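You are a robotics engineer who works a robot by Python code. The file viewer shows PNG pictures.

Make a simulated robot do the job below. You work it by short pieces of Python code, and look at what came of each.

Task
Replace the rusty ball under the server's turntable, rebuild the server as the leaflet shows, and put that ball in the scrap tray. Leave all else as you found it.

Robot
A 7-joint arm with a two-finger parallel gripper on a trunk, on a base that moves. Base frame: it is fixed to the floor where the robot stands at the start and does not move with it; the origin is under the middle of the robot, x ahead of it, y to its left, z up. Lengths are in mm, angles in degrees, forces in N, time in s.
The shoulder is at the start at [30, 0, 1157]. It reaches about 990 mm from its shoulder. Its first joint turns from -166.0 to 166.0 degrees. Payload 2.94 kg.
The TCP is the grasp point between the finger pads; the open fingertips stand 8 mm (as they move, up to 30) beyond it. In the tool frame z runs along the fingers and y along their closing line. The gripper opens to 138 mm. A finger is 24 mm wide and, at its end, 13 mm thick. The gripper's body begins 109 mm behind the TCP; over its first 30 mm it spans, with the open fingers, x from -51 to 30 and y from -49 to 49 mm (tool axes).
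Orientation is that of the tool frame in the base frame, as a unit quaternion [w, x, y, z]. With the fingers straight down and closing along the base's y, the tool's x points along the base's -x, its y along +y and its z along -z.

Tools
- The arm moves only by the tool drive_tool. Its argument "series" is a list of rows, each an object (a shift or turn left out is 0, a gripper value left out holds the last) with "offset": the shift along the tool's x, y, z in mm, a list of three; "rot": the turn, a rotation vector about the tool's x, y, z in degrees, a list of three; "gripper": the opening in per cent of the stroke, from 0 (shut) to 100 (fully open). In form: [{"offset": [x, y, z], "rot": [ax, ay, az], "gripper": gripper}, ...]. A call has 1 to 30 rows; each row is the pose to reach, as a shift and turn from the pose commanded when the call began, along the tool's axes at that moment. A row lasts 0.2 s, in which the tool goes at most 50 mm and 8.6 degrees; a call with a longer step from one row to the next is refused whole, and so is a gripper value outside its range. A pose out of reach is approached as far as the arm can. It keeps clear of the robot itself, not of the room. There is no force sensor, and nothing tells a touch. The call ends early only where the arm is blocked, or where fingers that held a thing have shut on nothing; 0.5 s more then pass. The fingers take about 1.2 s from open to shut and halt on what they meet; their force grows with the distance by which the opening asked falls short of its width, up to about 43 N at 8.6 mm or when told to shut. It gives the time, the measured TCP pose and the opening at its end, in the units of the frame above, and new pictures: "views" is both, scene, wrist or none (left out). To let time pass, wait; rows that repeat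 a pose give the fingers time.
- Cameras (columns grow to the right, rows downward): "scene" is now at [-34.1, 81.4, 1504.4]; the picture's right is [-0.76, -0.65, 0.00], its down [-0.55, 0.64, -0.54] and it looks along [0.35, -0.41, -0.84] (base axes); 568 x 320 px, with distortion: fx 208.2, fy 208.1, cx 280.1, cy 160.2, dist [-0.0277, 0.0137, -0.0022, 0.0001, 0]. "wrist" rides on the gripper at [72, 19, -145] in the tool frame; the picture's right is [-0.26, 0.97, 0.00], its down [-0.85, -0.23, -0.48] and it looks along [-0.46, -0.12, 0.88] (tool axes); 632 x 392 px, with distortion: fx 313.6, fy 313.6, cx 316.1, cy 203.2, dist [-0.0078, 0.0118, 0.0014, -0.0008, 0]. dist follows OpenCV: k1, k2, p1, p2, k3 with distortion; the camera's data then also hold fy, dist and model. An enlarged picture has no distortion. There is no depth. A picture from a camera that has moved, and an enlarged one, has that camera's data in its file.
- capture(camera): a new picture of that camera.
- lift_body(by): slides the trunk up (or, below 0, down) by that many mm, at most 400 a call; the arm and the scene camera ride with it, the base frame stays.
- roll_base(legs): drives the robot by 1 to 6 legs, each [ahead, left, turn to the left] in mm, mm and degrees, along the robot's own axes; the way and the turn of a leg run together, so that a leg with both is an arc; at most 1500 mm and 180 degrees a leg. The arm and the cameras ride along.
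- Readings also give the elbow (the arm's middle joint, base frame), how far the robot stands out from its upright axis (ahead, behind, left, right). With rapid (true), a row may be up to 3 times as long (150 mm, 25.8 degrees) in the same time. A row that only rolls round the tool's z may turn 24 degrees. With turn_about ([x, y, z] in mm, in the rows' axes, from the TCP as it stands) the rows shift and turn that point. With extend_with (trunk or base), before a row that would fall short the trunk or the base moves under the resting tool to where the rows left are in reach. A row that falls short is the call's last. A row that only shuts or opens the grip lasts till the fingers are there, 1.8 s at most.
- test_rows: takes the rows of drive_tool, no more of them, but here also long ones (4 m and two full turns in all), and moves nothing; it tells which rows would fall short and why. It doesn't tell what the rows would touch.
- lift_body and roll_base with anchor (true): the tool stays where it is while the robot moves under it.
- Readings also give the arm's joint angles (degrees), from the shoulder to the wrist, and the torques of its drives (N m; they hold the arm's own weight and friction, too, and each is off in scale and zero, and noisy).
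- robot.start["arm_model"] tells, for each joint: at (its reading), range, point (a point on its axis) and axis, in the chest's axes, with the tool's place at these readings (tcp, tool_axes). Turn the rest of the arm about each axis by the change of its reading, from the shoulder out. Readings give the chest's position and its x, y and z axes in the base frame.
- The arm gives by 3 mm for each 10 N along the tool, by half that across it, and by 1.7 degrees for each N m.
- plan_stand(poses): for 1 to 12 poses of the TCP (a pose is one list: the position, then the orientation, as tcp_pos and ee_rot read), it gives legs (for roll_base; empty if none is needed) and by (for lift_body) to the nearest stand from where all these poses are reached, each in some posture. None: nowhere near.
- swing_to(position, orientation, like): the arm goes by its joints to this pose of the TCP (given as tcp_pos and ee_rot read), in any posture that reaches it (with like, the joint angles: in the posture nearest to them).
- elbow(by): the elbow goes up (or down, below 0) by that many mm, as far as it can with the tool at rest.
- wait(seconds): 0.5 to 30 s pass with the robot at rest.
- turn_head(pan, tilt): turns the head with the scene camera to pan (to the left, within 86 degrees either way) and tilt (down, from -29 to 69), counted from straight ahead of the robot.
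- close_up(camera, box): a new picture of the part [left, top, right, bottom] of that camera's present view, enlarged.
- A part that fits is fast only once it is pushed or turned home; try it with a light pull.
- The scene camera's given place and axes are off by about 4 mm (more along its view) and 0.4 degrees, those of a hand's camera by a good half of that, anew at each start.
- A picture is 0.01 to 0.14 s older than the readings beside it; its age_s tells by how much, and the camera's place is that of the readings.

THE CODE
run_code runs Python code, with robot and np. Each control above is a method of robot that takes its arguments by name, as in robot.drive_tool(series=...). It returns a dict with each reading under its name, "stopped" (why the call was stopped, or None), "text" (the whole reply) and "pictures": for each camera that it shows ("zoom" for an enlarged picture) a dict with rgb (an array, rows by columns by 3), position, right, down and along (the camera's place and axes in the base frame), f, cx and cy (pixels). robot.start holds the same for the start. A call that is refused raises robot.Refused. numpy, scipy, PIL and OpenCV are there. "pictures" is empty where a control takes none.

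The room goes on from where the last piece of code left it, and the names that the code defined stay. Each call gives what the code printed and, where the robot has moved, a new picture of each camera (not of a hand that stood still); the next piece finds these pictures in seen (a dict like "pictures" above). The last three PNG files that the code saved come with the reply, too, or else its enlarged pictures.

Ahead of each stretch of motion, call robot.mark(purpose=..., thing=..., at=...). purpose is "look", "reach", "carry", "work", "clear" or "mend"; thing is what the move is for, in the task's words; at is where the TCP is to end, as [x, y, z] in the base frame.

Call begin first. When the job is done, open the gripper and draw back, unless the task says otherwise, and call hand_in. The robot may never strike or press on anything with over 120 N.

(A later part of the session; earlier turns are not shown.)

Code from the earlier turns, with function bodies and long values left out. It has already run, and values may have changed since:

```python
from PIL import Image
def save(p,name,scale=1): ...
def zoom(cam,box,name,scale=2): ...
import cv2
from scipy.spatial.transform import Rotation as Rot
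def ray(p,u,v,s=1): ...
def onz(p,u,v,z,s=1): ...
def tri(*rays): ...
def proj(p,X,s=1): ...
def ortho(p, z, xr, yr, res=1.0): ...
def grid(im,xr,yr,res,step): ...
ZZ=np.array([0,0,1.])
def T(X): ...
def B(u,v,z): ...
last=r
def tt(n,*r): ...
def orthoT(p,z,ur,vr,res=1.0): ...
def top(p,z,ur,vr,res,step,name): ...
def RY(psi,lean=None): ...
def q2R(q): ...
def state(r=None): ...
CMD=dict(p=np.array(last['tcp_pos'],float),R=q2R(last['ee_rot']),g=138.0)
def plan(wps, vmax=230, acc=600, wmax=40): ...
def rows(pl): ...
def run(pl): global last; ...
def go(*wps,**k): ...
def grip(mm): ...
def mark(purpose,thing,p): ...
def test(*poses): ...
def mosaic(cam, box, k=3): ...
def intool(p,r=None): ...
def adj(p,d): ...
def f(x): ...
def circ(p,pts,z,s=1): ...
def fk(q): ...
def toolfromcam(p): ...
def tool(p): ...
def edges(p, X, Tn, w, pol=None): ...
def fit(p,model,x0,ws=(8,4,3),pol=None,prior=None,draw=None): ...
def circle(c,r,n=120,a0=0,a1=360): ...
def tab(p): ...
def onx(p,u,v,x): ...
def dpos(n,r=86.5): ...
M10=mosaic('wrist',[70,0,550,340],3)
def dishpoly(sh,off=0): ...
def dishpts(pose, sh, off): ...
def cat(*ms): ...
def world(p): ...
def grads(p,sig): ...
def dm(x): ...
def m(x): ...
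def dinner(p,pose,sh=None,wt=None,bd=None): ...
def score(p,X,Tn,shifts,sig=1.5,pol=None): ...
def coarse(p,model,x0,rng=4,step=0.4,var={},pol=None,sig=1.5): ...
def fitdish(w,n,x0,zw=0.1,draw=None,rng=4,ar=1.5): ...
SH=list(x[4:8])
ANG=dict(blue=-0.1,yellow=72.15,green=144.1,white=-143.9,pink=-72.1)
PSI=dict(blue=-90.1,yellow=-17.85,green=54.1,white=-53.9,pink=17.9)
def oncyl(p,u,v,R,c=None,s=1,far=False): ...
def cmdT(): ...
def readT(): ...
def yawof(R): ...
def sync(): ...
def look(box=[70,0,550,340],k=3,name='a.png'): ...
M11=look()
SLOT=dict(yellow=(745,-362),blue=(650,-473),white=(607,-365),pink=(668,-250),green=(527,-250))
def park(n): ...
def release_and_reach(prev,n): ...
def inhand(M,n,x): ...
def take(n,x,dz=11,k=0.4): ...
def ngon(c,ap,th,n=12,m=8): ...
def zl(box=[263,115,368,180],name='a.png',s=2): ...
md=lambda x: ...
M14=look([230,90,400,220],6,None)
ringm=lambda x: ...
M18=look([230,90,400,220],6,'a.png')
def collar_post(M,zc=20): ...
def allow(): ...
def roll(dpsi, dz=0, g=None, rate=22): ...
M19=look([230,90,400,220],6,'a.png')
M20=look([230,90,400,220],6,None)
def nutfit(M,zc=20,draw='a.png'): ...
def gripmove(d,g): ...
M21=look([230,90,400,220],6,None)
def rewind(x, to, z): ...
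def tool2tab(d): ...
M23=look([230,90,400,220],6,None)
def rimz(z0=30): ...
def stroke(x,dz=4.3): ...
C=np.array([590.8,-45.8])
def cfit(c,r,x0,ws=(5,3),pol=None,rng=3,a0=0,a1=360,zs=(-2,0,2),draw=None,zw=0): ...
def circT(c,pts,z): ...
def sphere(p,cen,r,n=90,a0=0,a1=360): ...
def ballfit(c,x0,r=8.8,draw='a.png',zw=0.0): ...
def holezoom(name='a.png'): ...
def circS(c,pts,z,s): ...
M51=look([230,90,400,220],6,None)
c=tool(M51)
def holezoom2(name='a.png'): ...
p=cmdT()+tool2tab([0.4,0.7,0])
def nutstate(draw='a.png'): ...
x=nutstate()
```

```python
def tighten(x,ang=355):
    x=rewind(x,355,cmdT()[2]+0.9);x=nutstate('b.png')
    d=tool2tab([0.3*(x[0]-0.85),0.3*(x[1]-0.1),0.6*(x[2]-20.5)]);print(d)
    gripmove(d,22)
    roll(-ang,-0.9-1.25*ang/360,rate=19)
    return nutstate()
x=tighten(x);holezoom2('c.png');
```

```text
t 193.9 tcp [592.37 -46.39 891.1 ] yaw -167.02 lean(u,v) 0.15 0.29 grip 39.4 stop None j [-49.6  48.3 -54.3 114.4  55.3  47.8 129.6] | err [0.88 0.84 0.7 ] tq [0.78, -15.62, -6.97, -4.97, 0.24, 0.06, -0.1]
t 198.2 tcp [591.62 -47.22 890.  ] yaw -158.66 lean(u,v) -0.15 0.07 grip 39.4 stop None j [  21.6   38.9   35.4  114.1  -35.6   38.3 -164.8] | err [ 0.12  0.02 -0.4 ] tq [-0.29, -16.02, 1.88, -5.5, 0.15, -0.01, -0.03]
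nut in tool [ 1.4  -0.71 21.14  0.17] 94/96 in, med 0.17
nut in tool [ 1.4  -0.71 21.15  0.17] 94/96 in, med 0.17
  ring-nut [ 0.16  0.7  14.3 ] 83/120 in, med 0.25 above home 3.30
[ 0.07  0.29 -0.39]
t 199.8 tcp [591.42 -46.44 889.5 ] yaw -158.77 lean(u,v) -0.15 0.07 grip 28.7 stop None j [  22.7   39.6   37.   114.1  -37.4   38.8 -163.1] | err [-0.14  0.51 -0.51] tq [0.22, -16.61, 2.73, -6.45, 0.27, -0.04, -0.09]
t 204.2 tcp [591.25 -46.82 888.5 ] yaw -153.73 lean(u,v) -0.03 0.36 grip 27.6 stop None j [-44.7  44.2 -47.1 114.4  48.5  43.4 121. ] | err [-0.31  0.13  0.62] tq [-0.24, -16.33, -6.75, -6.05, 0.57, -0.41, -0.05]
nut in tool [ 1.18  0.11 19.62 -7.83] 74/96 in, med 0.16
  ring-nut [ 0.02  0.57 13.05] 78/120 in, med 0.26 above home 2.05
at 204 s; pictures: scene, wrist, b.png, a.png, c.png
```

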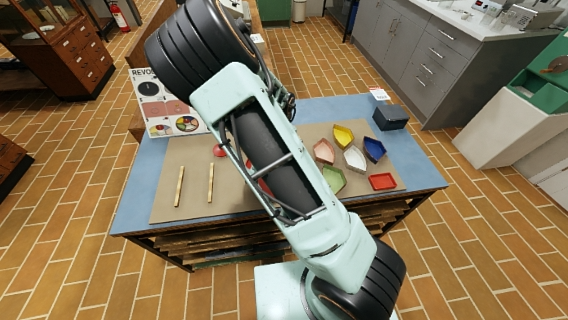

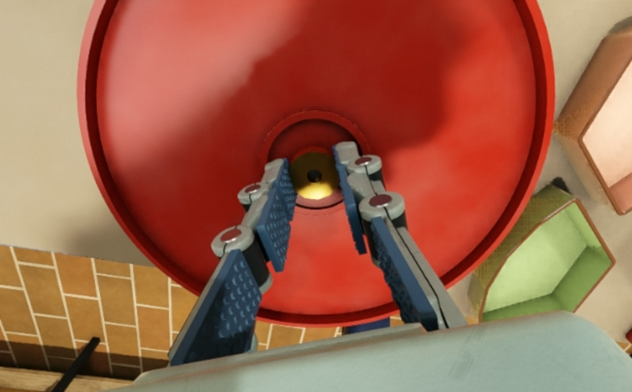

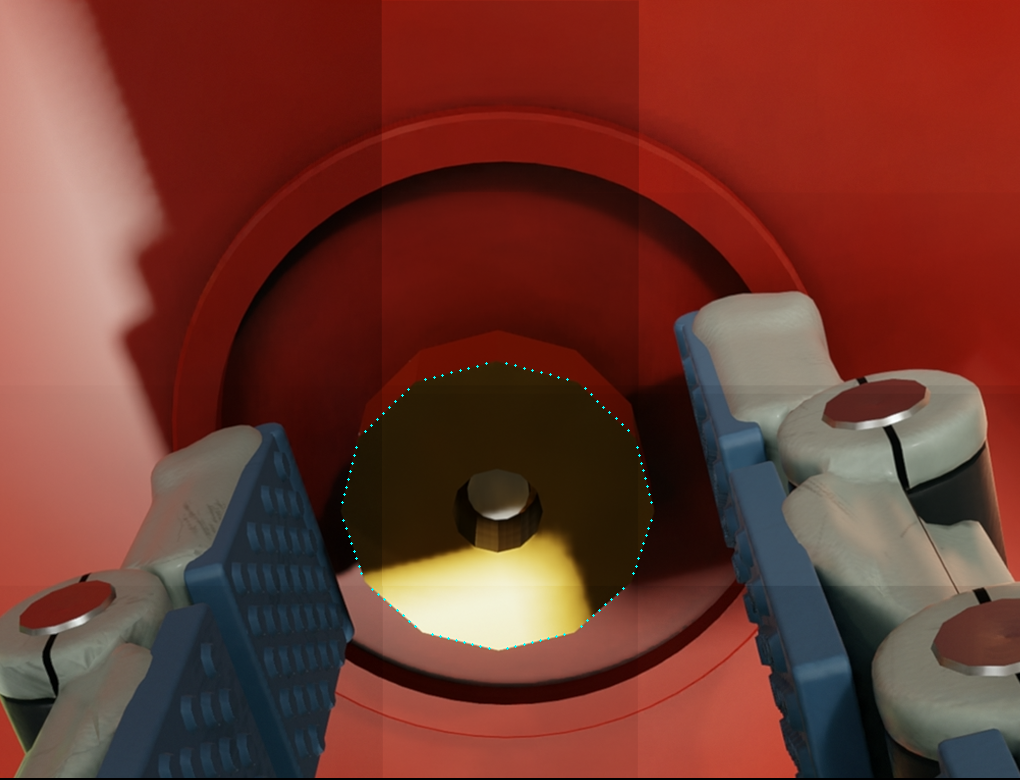

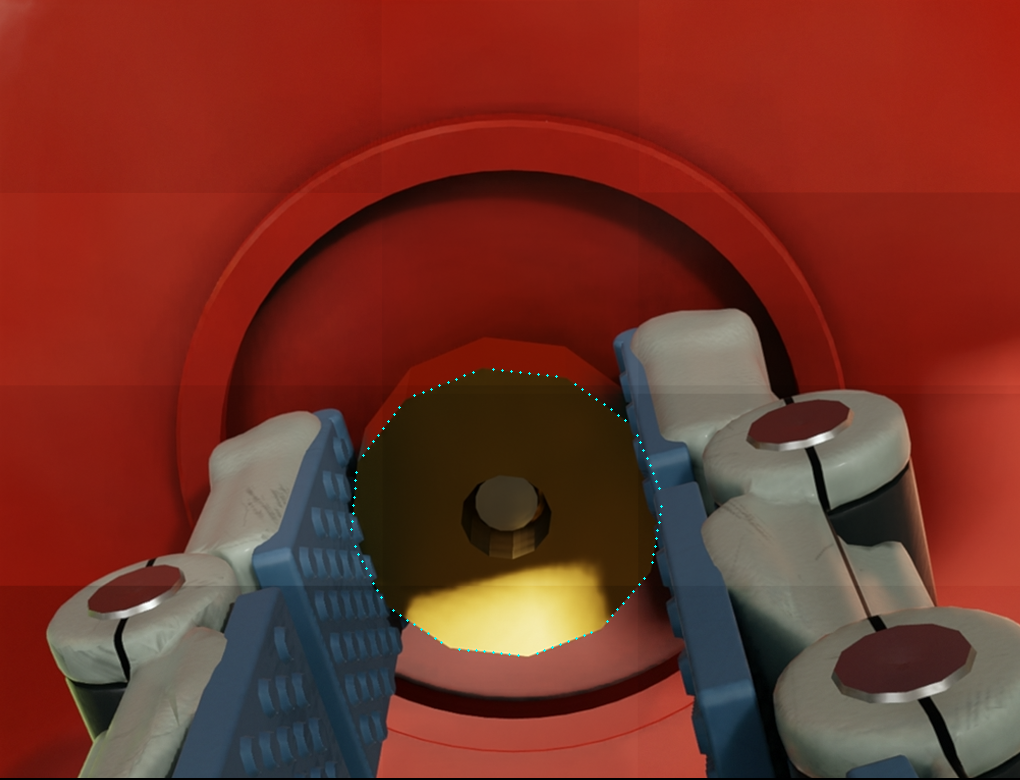

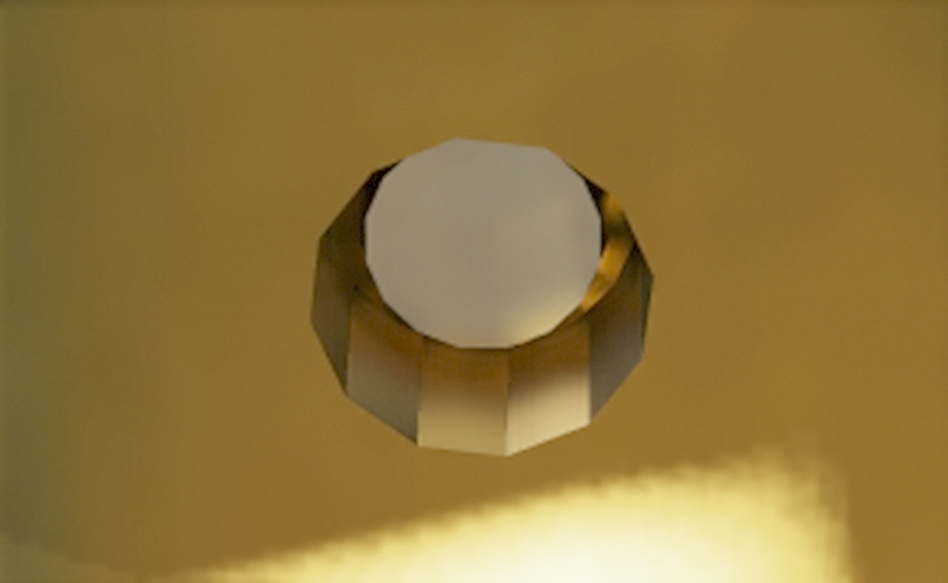

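```python
def regrip(x,to):
    x=rewind(x,to,cmdT()[2]+0.9)
    d=tool2tab([0.3*(x[0]-0.85),0.3*(x[1]-0.1),0.6*(x[2]-20.5)]);print(d)
    gripmove(d,22)
regrip(x,340)
roll(-365,-2.1,rate=19);x=nutstate();H=holezoom2('c.png');print(allow())
```

```text
t 205.4 tcp [591.07 -45.5  888.1 ] yaw -153.73 lean(u,v) -0.03 0.36 grip 39.2 stop None j [-44.8  44.2 -47.1 114.3  48.5  43.4 121.2] | err [-0.49  1.45 -0.68] tq [0.62, -15.09, -6.03, -5.47, 0.32, -0.03, -0.11]
t 209.3 tcp [591.06 -44.65 888.3 ] yaw -175.91 lean(u,v) -0.14 0.09 grip 39.2 stop None j [  20.3   38.5   34.2  114.2  -34.6   37.7 -148.2] | err [-0.5   2.3  -0.48] tq [1.1, -14.92, 1.8, -6.14, 0.32, 0.03, -0.07]
nut in tool [ 0.88  1.02 20.81  0.14] 91/96 in, med 0.14
[ 0.03 -0.28 -0.19]
t 210.2 tcp [591.62 -47.22 887.1 ] yaw -175.91 lean(u,v) -0.02 0.11 grip 29.9 stop None j [  20.5   38.7   34.1  114.2  -34.7   37.6 -148.4] | err [ 0.03  0.01 -1.49] tq [-0.04, -15.44, 1.65, -5.88, 0.12, 0.13, -0.02]
t 214.8 tcp [590.7 -46.5 886.6] yaw 179.21 lean(u,v) 0.07 0.25 grip 29.9 stop None j [-48.4  47.7 -52.5 114.3  54.2  46.5 144.1] | err [-0.89  0.73  0.11] tq [-0.09, -15.38, -7.16, -5.4, 0.42, 0.04, -0.02]
nut in tool [ 0.58  0.04 19.79 -0.05] 80/96 in, med 0.18
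  ring-nut [ 0.31  0.91 11.6 ] 79/120 in, med 0.22 above home 0.60
[40.0, -360.0]
at 215 s; pictures: scene, wrist, a.png, c.png
```

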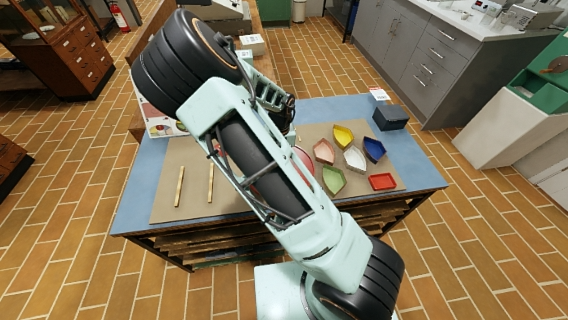

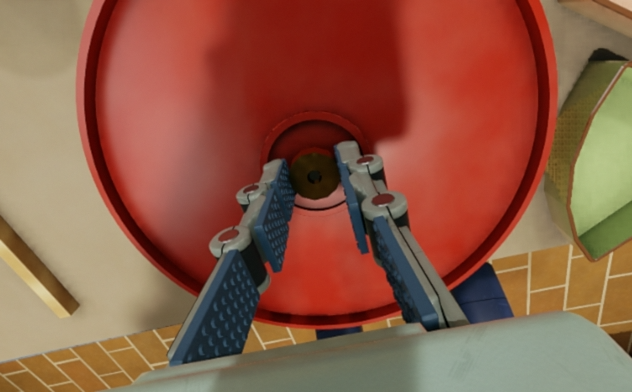

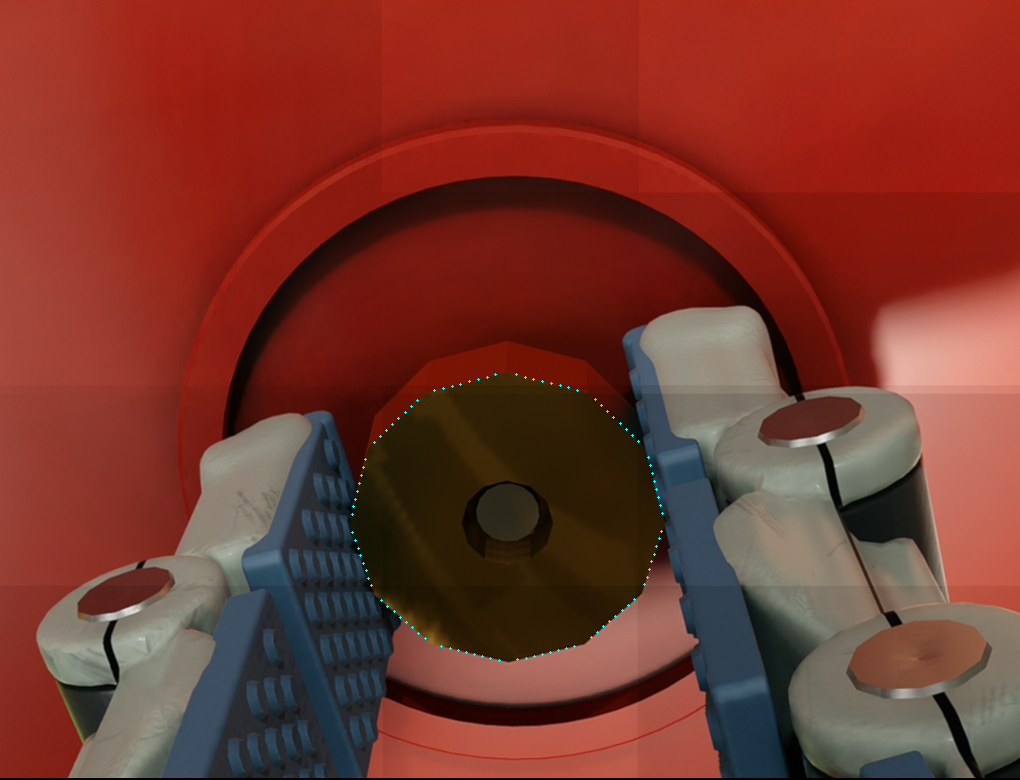

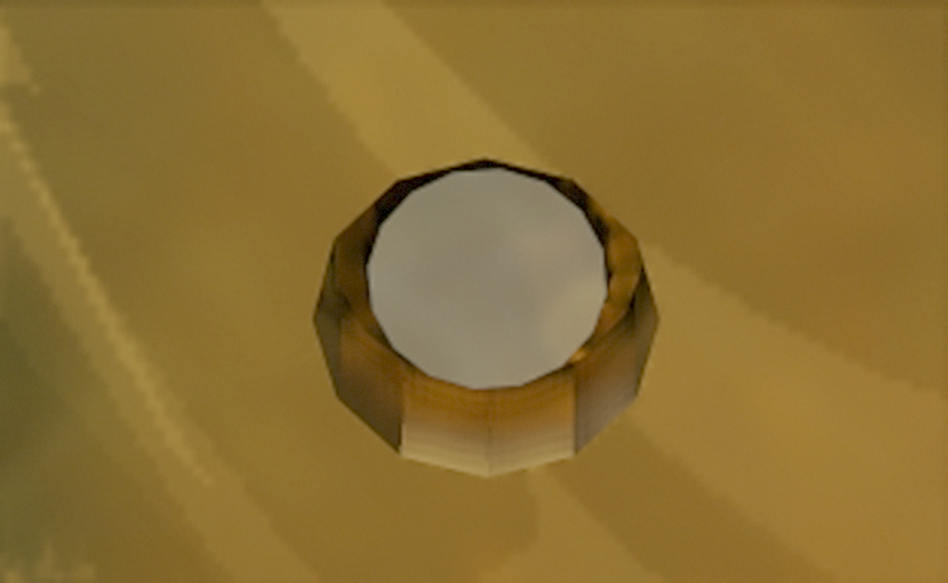

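```python
def postdepth(M):
    c=tool(M);x=coarse(c,md,[0,0,20,0],rng=3.2,var={2:[-2,0,2],3:np.arange(-15,15,3)});x,_=fit(c,md,x,ws=(5,3))
    mm=lambda y:circle([x[0]+y[2]*-0.26,x[1]+y[2]*0.97,x[2]+y[0]],y[1],90)
    ds=np.arange(0,5,0.1);sc=[score(c,*mm([d,2.98,0]),np.zeros((1,3)),pol=(0.4,0.6,0.7))[0] for d in ds]
    d0=ds[int(np.argmax(np.abs(sc)))];sg=np.sign(sc[int(np.argmax(np.abs(sc)))])
    return fit(c,mm,[d0,2.98,0],ws=(2.5,2),pol=tuple(sg*np.array((0.4,0.6,0.7))))
for n,M in(('0',M14),('24',M18),('202',M19),('202',M20),('570',M21),('now',look([230,90,400,220],6,None))): print(n,postdepth(M))
```

```text
0 (array([1.16, 3.05, 0.02]), '90/90 in, med 0.13')
24 (array([ 1.25,  3.05, -0.  ]), '90/90 in, med 0.12')
202 (array([1.88, 3.03, 0.  ]), '90/90 in, med 0.13')
202 (array([1.92, 3.03, 0.  ]), '86/90 in, med 0.14')
570 (array([3.13, 3.02, 0.03]), '90/90 in, med 0.16')
now (array([2.44, 3.02, 0.03]), '90/90 in, med 0.18')
at 215 s; pictures: 882_zoom.png, 883_zoom.png, 884_zoom.png
```

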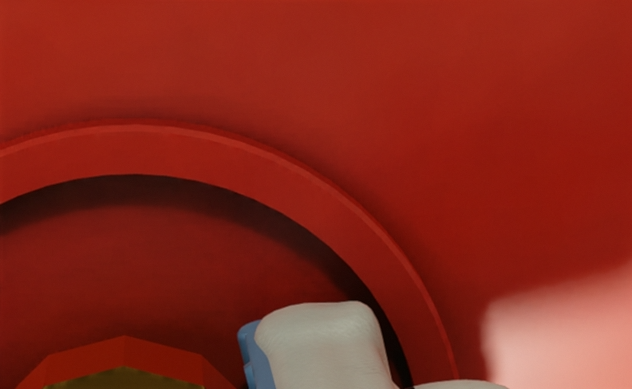

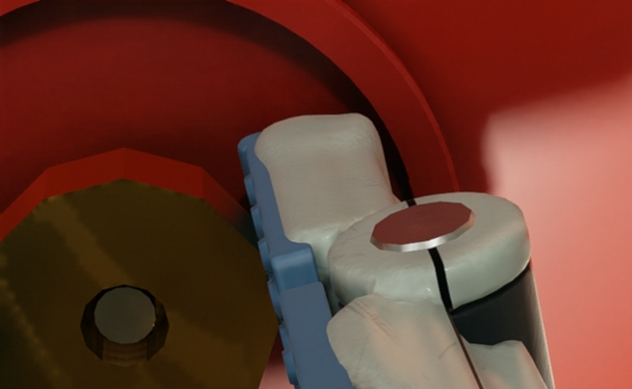

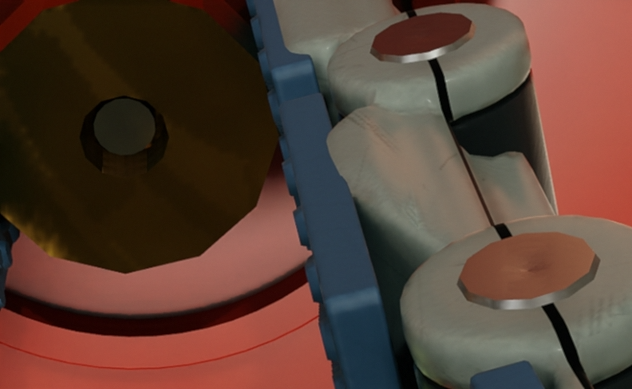

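```python
regrip(x,390)
roll(-345,-2.1,rate=19);M=look([230,90,400,220],6,None);x=nutfit(M);print(postdepth(M),allow())
```

```text
t 215.4 tcp [593.69 -46.21 889.3 ] yaw 179.10 lean(u,v) -0.04 0.23 grip 38.8 stop None j [-48.4  47.7 -52.6 114.1  54.   46.9 144.4] | err [2.1  1.02 1.91] tq [-0.16, -15.64, -6.9, -4.69, 0.24, -0.02, -0.08]
t 219.9 tcp [591.15 -46.01 887.4 ] yaw -150.51 lean(u,v) 0.01 0.26 grip 38.8 stop None j [  27.    42.2   42.5  114.4  -43.7   40.6 -166.6] | err [-0.44  1.22  0.01] tq [-0.02, -15.51, 2.56, -5.23, 0.31, 0.0, 0.01]
nut in tool [ 1.48 -0.68 20.18  0.31] 93/96 in, med 0.23
[0.05 0.3  0.19]
t 221.9 tcp [591.34 -45.93 887.2 ] yaw -150.74 lean(u,v) -0.15 0.31 grip 27.8 stop None j [  27.9   42.8   43.7  114.2  -44.6   41.4 -165.8] | err [-0.3   1.   -0.38] tq [0.74, -18.17, 4.49, -6.58, 0.23, 0.08, -0.05]
t 226.3 tcp [591.52 -46.4  885.4 ] yaw -136.16 lean(u,v) -0.22 0.13 grip 27.8 stop None j [-37.5  40.4 -37.5 114.1  39.4  38.9 110.4] | err [-0.12  0.53 -0.08] tq [-0.17, -17.77, -6.25, -8.5, 0.66, -0.77, -0.03]
nut in tool [ 0.95  0.05 19.98 -7.64] 76/96 in, med 0.20
(array([ 1.35,  3.03, -0.01]), '85/90 in, med 0.13') [80.0, -360.0]
at 226 s; pictures: scene, wrist, a.png
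```

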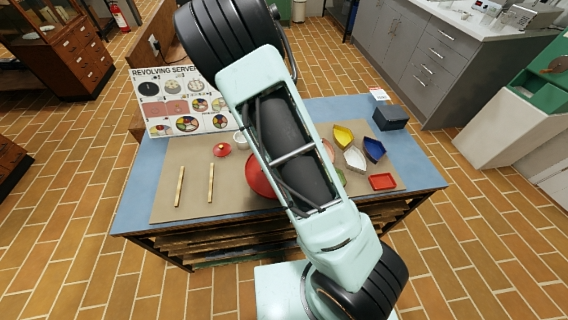

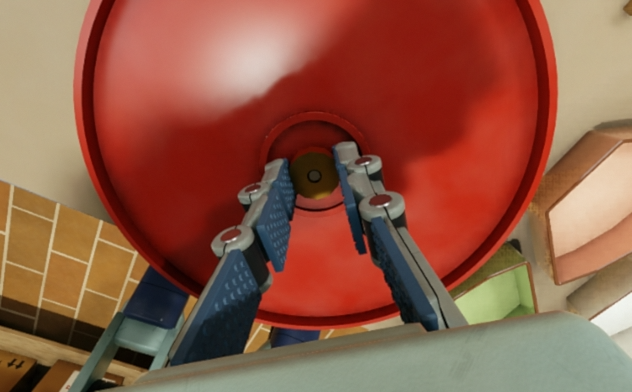

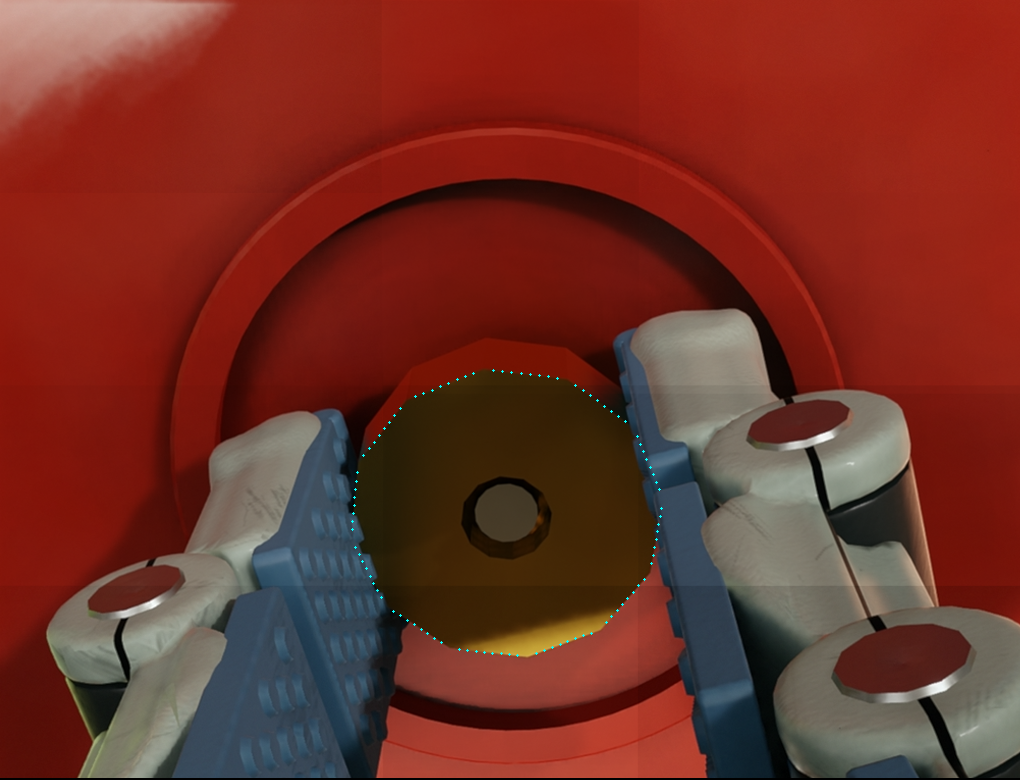

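```python
def twist(d,n=1):
    p0,R_=CMD['p'],CMD['R'];run([(p0,Rot.from_rotvec(ZZ*np.radians(d*(i+1)/n))*R_,CMD['g']) for i in range(n)])
    print('   lag',(yawof(q2R(last['ee_rot']))-yawof(CMD['R'])+180)%360-180)
twist(-34,5)
for i in range(4):
    if last['joint torques'][6]>0.25: break
    twist(-5,2)
M=look([230,90,400,220],6,None);x=nutfit(M);print(postdepth(M),allow())
```

```text
t 227.7 tcp [591.57 -46.27 885.3 ] yaw -169.33 lean(u,v) -0.06 0.22 grip 27.8 stop None j [-42.7  43.4 -44.5 114.2  46.4  42.  138.3] | err [-0.07  0.66 -0.18] tq [-0.14, -16.96, -7.01, -6.56, 0.81, -0.29, 0.27]
   lag 0.4120072699853381
nut in tool [ 0.8   0.06 20.15 -7.96] 74/96 in, med 0.16
(array([1.23, 3.03, 0.01]), '90/90 in, med 0.14') [50.0, -360.0]
at 228 s; pictures: scene, wrist, a.png
```

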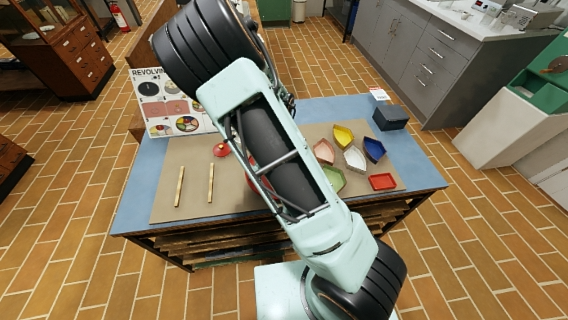

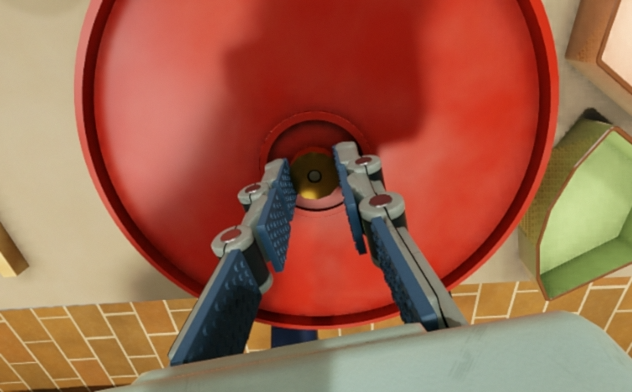

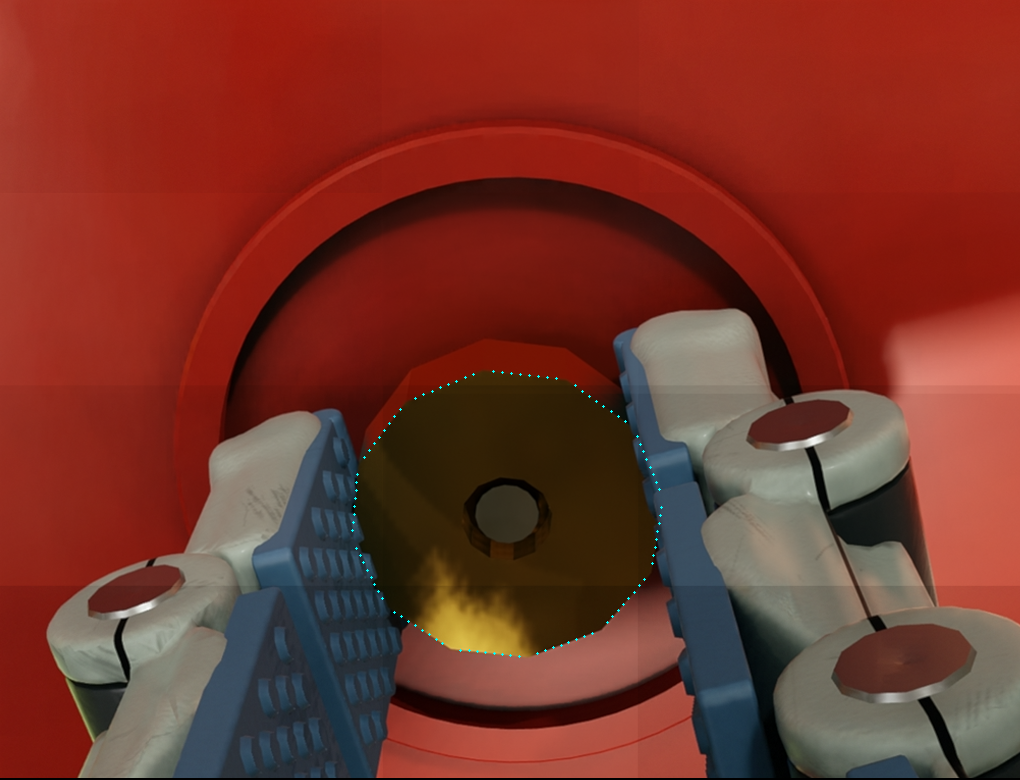

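```python
twist(-5,3)
M=look([230,90,400,220],6,None);x=nutfit(M);print(postdepth(M))
```

```text
t 228.7 tcp [591.57 -46.27 885.3 ] yaw -173.82 lean(u,v) 0.17 0.28 grip 27.9 stop None j [-43.4  43.6 -45.3 114.5  47.5  42.1 141.9] | err [-0.07  0.66 -0.18] tq [1.52, -17.57, -8.02, -6.34, 0.48, -0.32, 0.31]
   lag 0.9207367175678485
nut in tool [ 0.77  0.07 20.07 -8.78] 73/96 in, med 0.15
(array([1.19, 3.03, 0.  ]), '90/90 in, med 0.13')
at 229 s; pictures: scene, wrist, a.png
```

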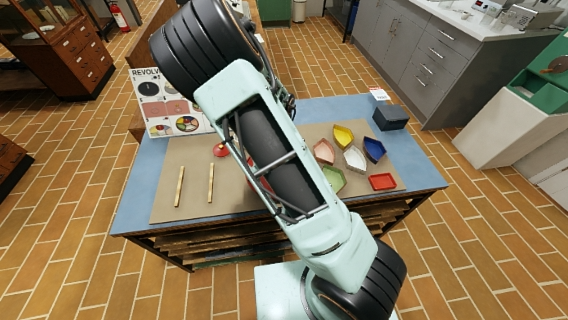

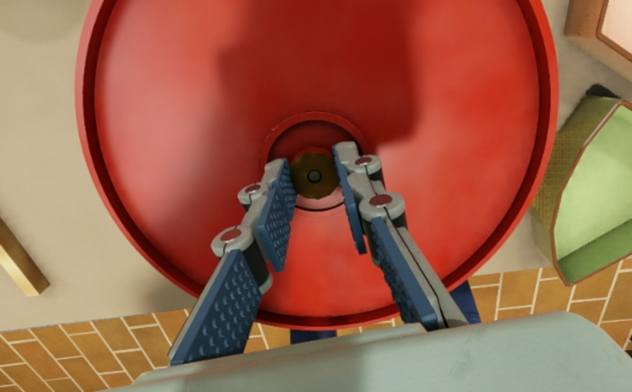

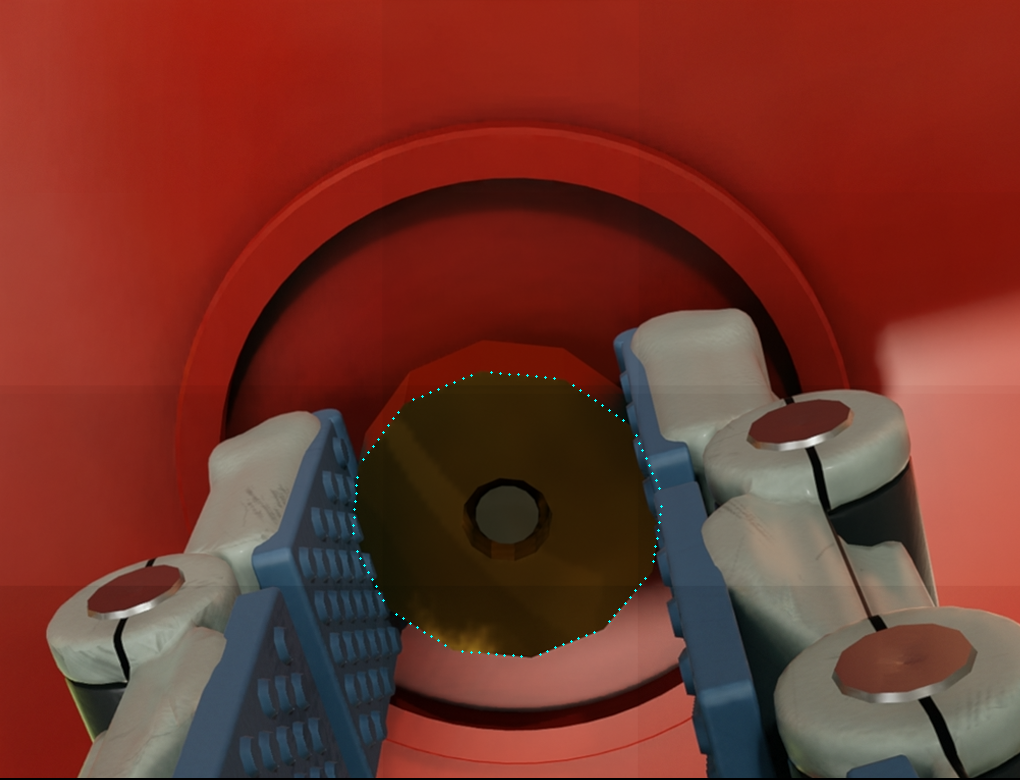

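```python
p0,R_=CMD['p'],CMD['R']
run([(p0+ZZ*0.7*(i+1),Rot.from_rotvec(ZZ*np.radians(-(i+1)))*R_,CMD['g']) for i in range(3)])
M=look([230,90,400,220],6,None);x=nutfit(M);print(postdepth(M),'flats',yawof(q2R(last['ee_rot']))-x[3])
```

```text
t 229.6 tcp [591.8  -46.29 885.8 ] yaw -177.06 lean(u,v) -0.05 0.22 grip 28.3 stop None j [-43.8  44.  -46.  114.3  47.9  42.8 144.9] | err [ 0.16  0.64 -1.78] tq [0.47, -18.27, -8.4, -7.61, 0.75, -0.14, 0.39]
nut in tool [  0.54   0.06  20.59 -11.6 ] 72/96 in, med 0.20
(array([ 1.19,  3.03, -0.01]), '90/90 in, med 0.11') flats -165.45383401243438
at 230 s; pictures: scene, wrist, a.png
```

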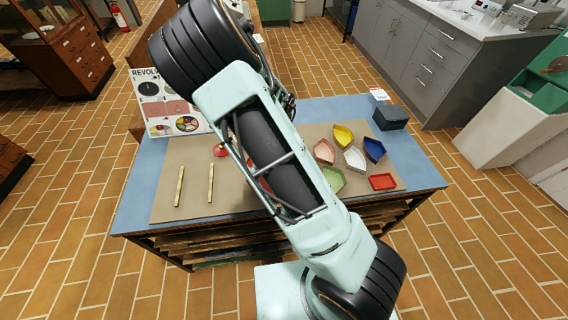

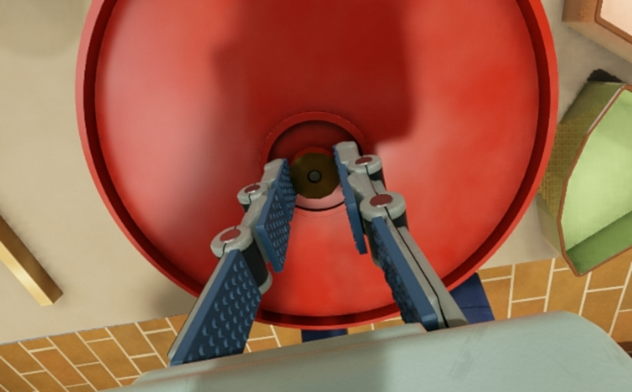

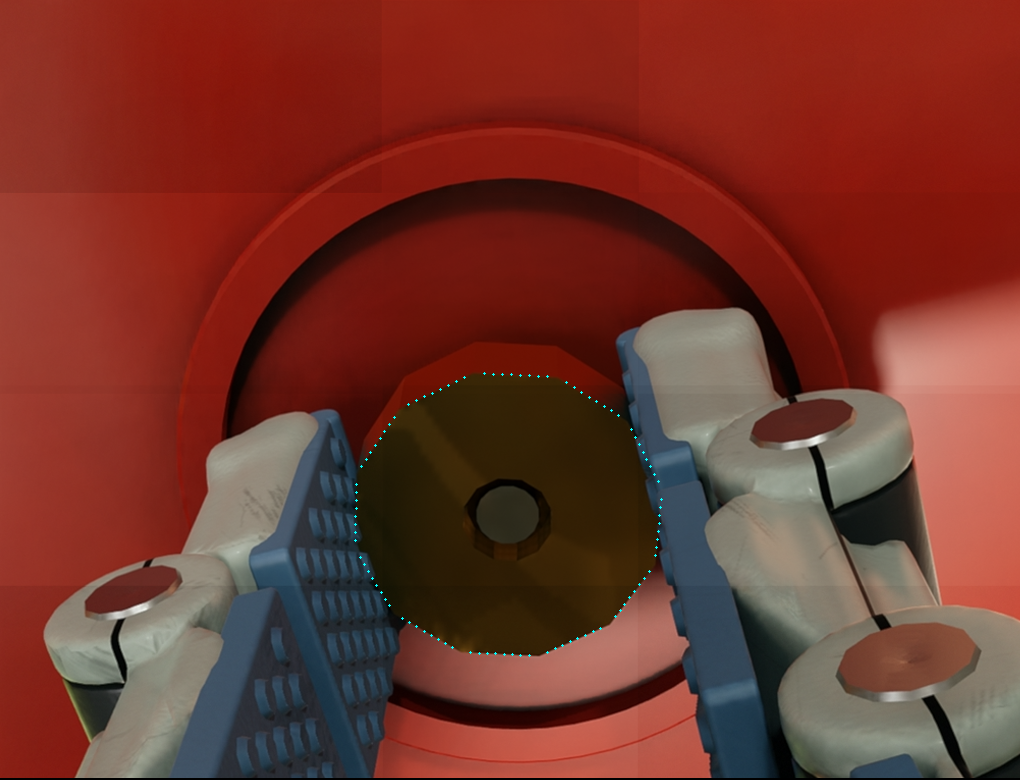

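```python
p=cmdT();mark('clear','brass nut',(p[0],p[1],920));grip(42)
PH=dict(yellow=90,blue=90,green=90,white=-90,pink=-90)
s=SLOT['pink'];mark('reach','pink dish',(*s,851))
go(dict(p=(p[0],p[1],905),r=6),dict(p=((p[0]+s[0])/2,(p[1]+s[1])/2,925),R=RY(-92),g=70,r=40),dict(p=(s[0]-1.5,s[1]+0.5,912),R=RY(-4),g=94,r=12),dict(p=(s[0]-1.5,s[1]+0.5,874),R=RY(0),v=90))
def seepark(n):
    M=look(name=None);x,s=fitdish(world(M),n,[*SLOT[n],839.7,PH[n]],draw='a.png',rng=6,ar=2);print(x,s);return x
x=seepark('pink')
```

```text
t 230.7 tcp [590.89 -45.89 888.5 ] yaw -177.53 lean(u,v) -0.02 0.11 grip 41.6 stop None j [-44.1  43.9 -46.3 114.3  47.8  43.  145.5] | err [-0.75  1.04  0.92] tq [0.36, -15.35, -5.83, -5.05, 0.31, -0.01, -0.09]
t 236.3 tcp [ 666.46 -248.89  874.4 ] yaw 0.15 lean(u,v) -0.13 0.09 grip 94.3 stop None j [ 10.6  45.5  -7.1  93.4   7.7  41.8 -21.9] | err [-0.04  0.61  0.4 ] tq [-0.39, -20.26, -2.12, -6.8, 0.32, 0.02, -0.01]
[ 666.5  -249.13  840.35  -89.87] 107/108 in, med 0.10
at 236 s; pictures: scene, wrist, a.png
```

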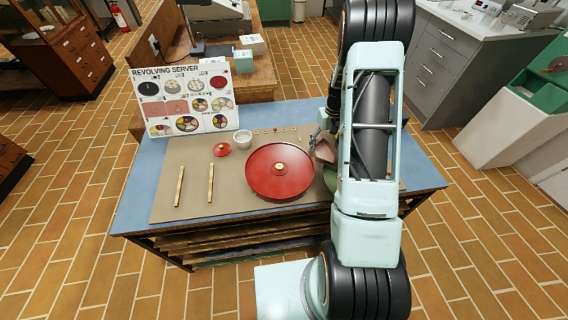

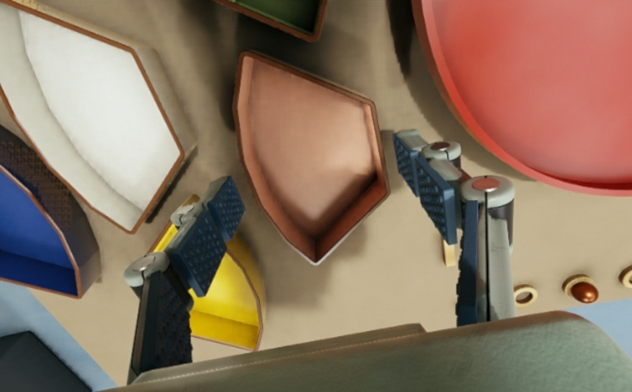

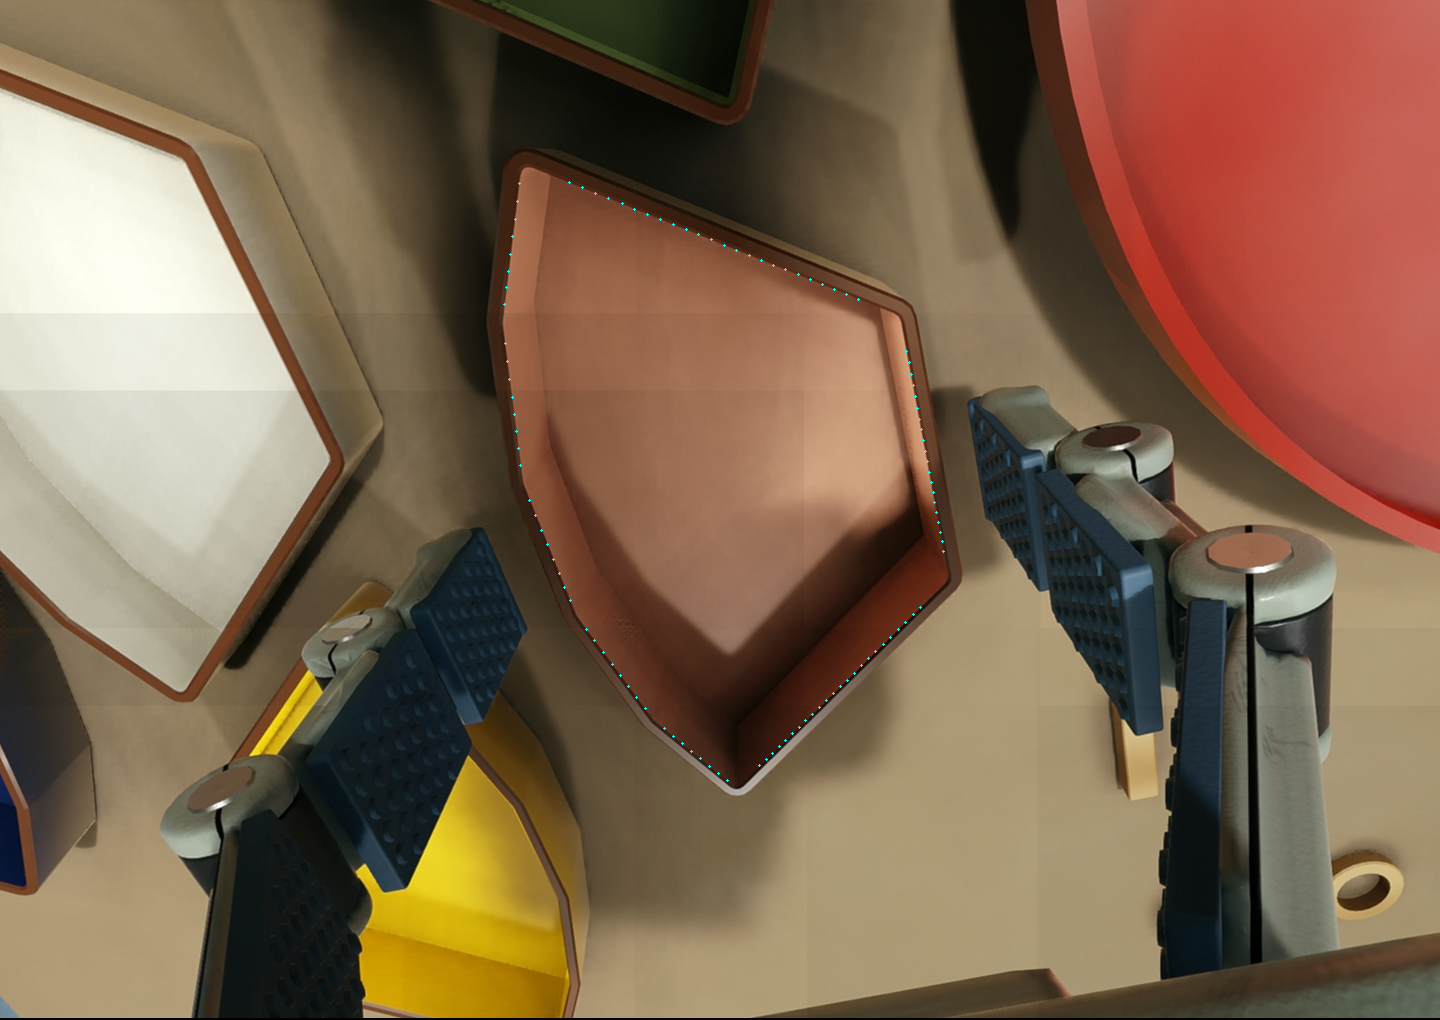

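```python
RG=(SH[0]+SH[1])/2
def apex(y): a=np.radians(y[3]);return y[:2]-RG*np.array([np.cos(a),np.sin(a)])
def nutw(w,z=866.7):
    x=coarse(w,md,[*C,z,15],rng=4,step=0.3);return fit(w,md,x,ws=(3,2),prior=lambda y:[(y[2]-z)*10,(y[3]-15)*1])
def ringw(w,z=855.0):
    mm=lambda x:cat(circle(x,29.6,120),circle(x,34.0,120));x=coarse(w,mm,[*C,z],rng=3,step=0.3);return fit(w,mm,x,ws=(3,2),prior=lambda y:[(y[2]-z)*10])
for M in(M10,M11):
    w=world(M);y,s=fitdish(w,'yellow',[617.7,35.9,878,72.1]);print(y,'apex',apex(y),'nut',nutw(w,y[2]-11.3),ringw(w,y[2]-23))
y=take('pink',x if len(x)==4 and x[2]>800 else None,dz=11.5)
assert 83<last['grip_width']<87
def bring(n,z,ang=None):
    p=cmdT();ang=ANG[n] if ang is None else ang;a=np.radians(ang);q=np.array([590.7,-46.4])+(RG+0.5)*np.array([np.cos(a),np.sin(a)])
    mark('carry',n+' dish',(*q,889))
    go(dict(p=(p[0],p[1],p[2]+15),v=80,r=0),dict(p=(p[0],p[1],938),r=22),dict(p=(*q,940),R=RY(PSI[n]+ang-ANG[n]),r=10),dict(p=(*q,z),v=50))
bring('pink',902)
def survey(n,others=(),draw='a.png'):
    M=look([20,0,620,380],3,None);w=world(M);t=readT();psi=yawof(q2R(last['ee_rot']))
    y,s=fitdish(w,n,[t[0],t[1],t[2]-11.5,psi+PH[n]],rng=3,ar=1);out={n:y};print(n,y,s,'apex',apex(y))
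    im=M['rgb'].copy();ms=[dinner(w,y)];zs=[]
    for o in others:
        yo,s=fitdish(w,o,[*dpos(o,RG+0.5),877.8,ANG[o]],rng=5,ar=2);out[o]=yo;print('  ',o,yo,s,'apex',apex(yo));ms.append(dinner(w,yo))
    x=coarse(w,md,[*C,866.7,15],rng=4,step=0.3,var={2:[-2,0,2]});nf,s=fit(w,md,x,ws=(3,2),prior=lambda y:[(y[2]-866.7)*0.5,(y[3]-15)*1]);print('   nut',nf,s);ms.append(md(nf));out['nut']=nf
    rg,s=ringw(w,nf[2]-11.7);print('   ring',rg,s);out['ring']=rg
    for X,_ in ms:
        for u,v in proj(w,X):
            if abs(u)<5e3 and abs(v)<5e3: cv2.circle(im,(int(round(u)),int(round(v))),1,(0,255,255),-1)
    Image.fromarray(im).resize((1440,912),Image.LANCZOS).save(draw);out['M']=M;return out
o=survey('pink')
```

```text
[617.73  35.95 878.44  72.12] apex [591.58 -45.13] nut (array([591.49, -44.99, 867.14,  15.1 ]), '63/96 in, med 0.04') (array([591.75, -44.96, 854.4 ]), '116/240 in, med 0.49')
[616.77  35.21 877.41  72.22] apex [590.77 -45.92] nut (array([590.7 , -45.4 , 866.12,  15.24]), '73/96 in, med 0.05') (array([590.93, -45.46, 853.33]), '121/240 in, med 0.56')
t 237.3 tcp [ 667.08 -247.16  851.1 ] yaw -0.09 lean(u,v) -0.25 0.07 grip 94.3 stop None j [ 10.7  48.   -6.8  93.3   8.   39.3 -21.9] | err [ 0.57  2.22 -0.59] tq [-0.04, -19.98, -2.12, -7.15, 0.27, 0.06, -0.03]
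t 238.0 tcp [ 667.12 -247.25  851.4 ] yaw 0.15 lean(u,v) -0.11 -0.02 grip 85.2 stop None j [ 10.7  48.   -6.8  93.3   8.   39.3 -21.9] | err [ 0.6   2.13 -0.29] tq [-0.12, -19.48, -1.8, -6.46, 0.32, 0.29, -0.05]
[ 666.55 -247.15  839.99  -89.82] 107/108 in, med 0.10 in hand [ -0.56   0.11 -11.41   0.  ]
t 240.7 tcp [ 616.06 -125.67  900.9 ] yaw 18.02 lean(u,v) -0.11 -0.04 grip 85.2 stop None j [  0.8  34.4  -2.6 109.5   2.5  36.3 -23.1] | err [-0.98  2.27 -1.1 ] tq [0.42, -17.85, -1.77, -6.64, 0.21, 0.11, -0.08]
pink [ 615.53 -125.72  889.58  -72.01] 106/108 in, med 0.11 apex [589.22 -44.69]
   nut [589.95 -46.92 867.44  15.07] 80/96 in, med 0.13
   ring [589.32 -47.53 855.27] 121/240 in, med 0.39
at 241 s; pictures: scene, wrist, a.png
```

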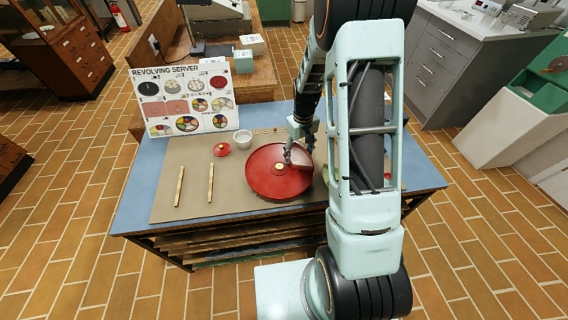

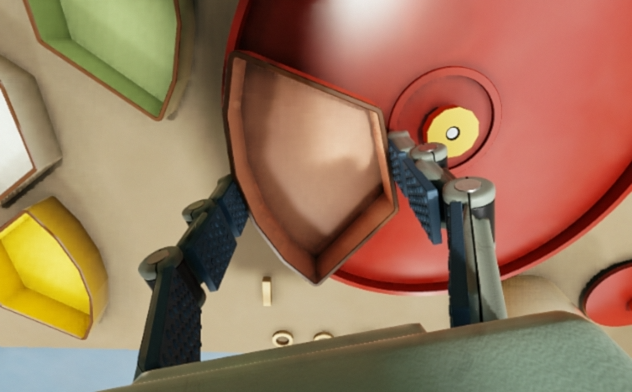

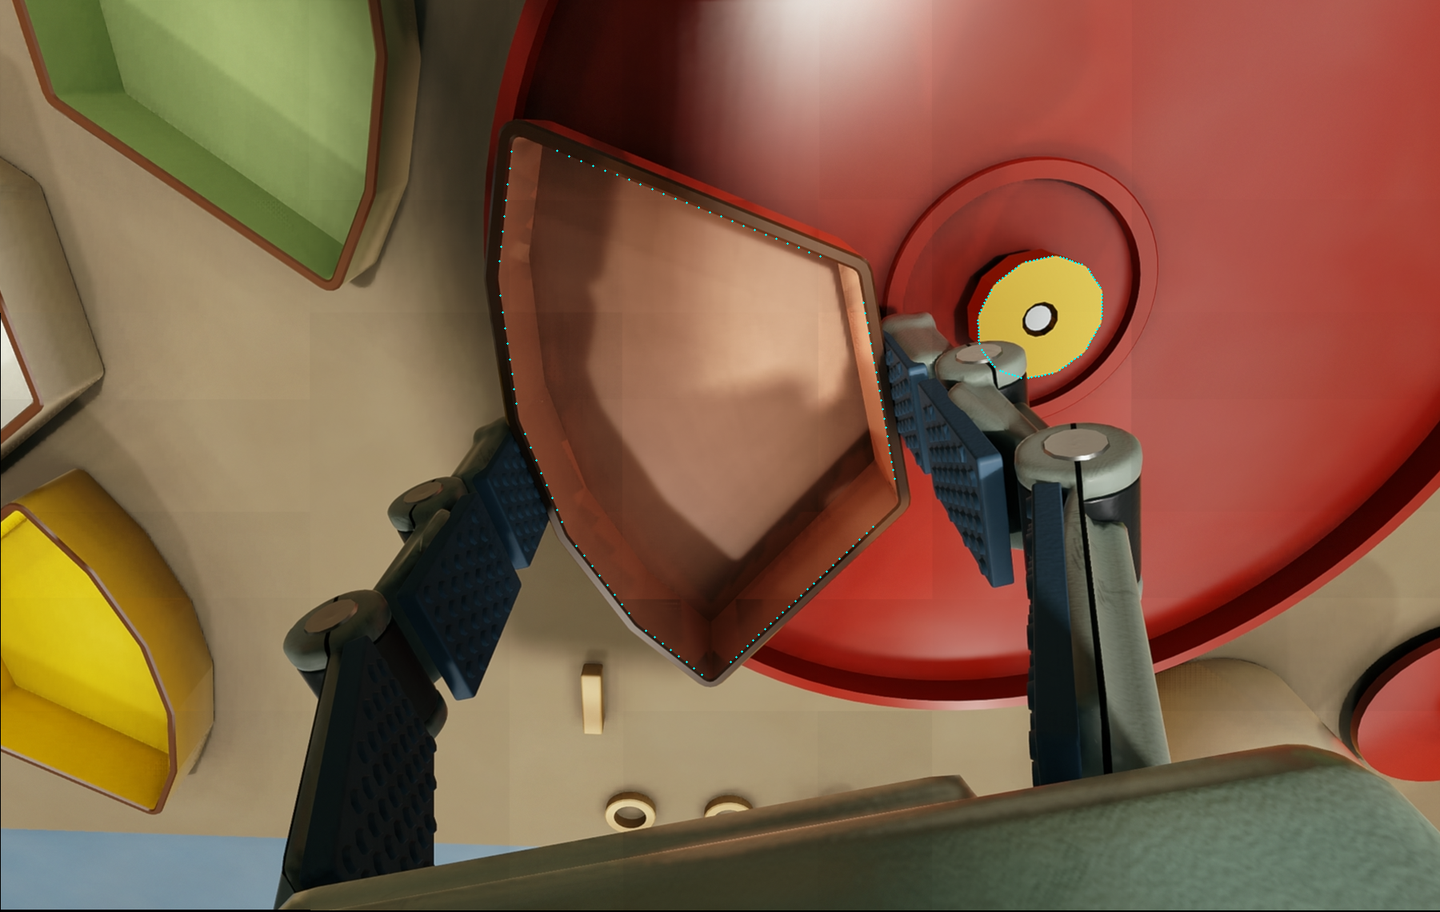

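```python
def corr(o,n,out=0.4,ang=None):
    y=o[n];ang=y[3] if ang is None else ang;a=np.radians(ang)
    cen=0.5*(o['ring'][:2]+o['nut'][:2]+TOFF)
    d=cen+(RG+out)*np.array([np.cos(a),np.sin(a)])-y[:2];dz=o['nut'][2]+11.0-y[2];da=(ang-y[3]+180)%360-180
    print('   corr',d,dz,da);return d,dz,da
TOFF=np.array([-0.45,-0.55])
def step(d,dz,da=0,first=1.0,v=20):
    p=cmdT()+[*d,0];R=Rot.from_rotvec(ZZ*np.radians(da))*CMD['R']
    go(dict(p=tuple(p-[0,0,first]),R=R,v=15,r=0),dict(p=tuple(p+[0,0,dz]),v=v))
d,dz,da=corr(o,'pink');step(0.8*d,dz+3)
o=survey('pink');d,dz,da=corr(o,'pink')
```

```text
corr [ 0.32 -3.19] -11.140576679417109 0.0
t 241.7 tcp [ 615.8 -129.2  893.2] yaw 18.02 lean(u,v) -0.11 -0.04 grip 85.2 stop None j [  1.2  35.2  -2.5 109.5   2.5  35.4 -23.6] | err [-1.49  1.3  -0.66] tq [-0.17, -17.13, -1.27, -6.74, 0.28, 0.04, -0.03]
pink [ 615.29 -129.26  881.89  -71.98] 106/108 in, med 0.14 apex [588.94 -48.25]
   nut [589.61 -47.08 866.32  15.16] 84/96 in, med 0.14
   ring [588.93 -47.82 854.34] 123/240 in, med 0.23
   corr [0.23 0.14] -4.56755880056744 0.0
at 242 s; pictures: scene, wrist, a.png
```

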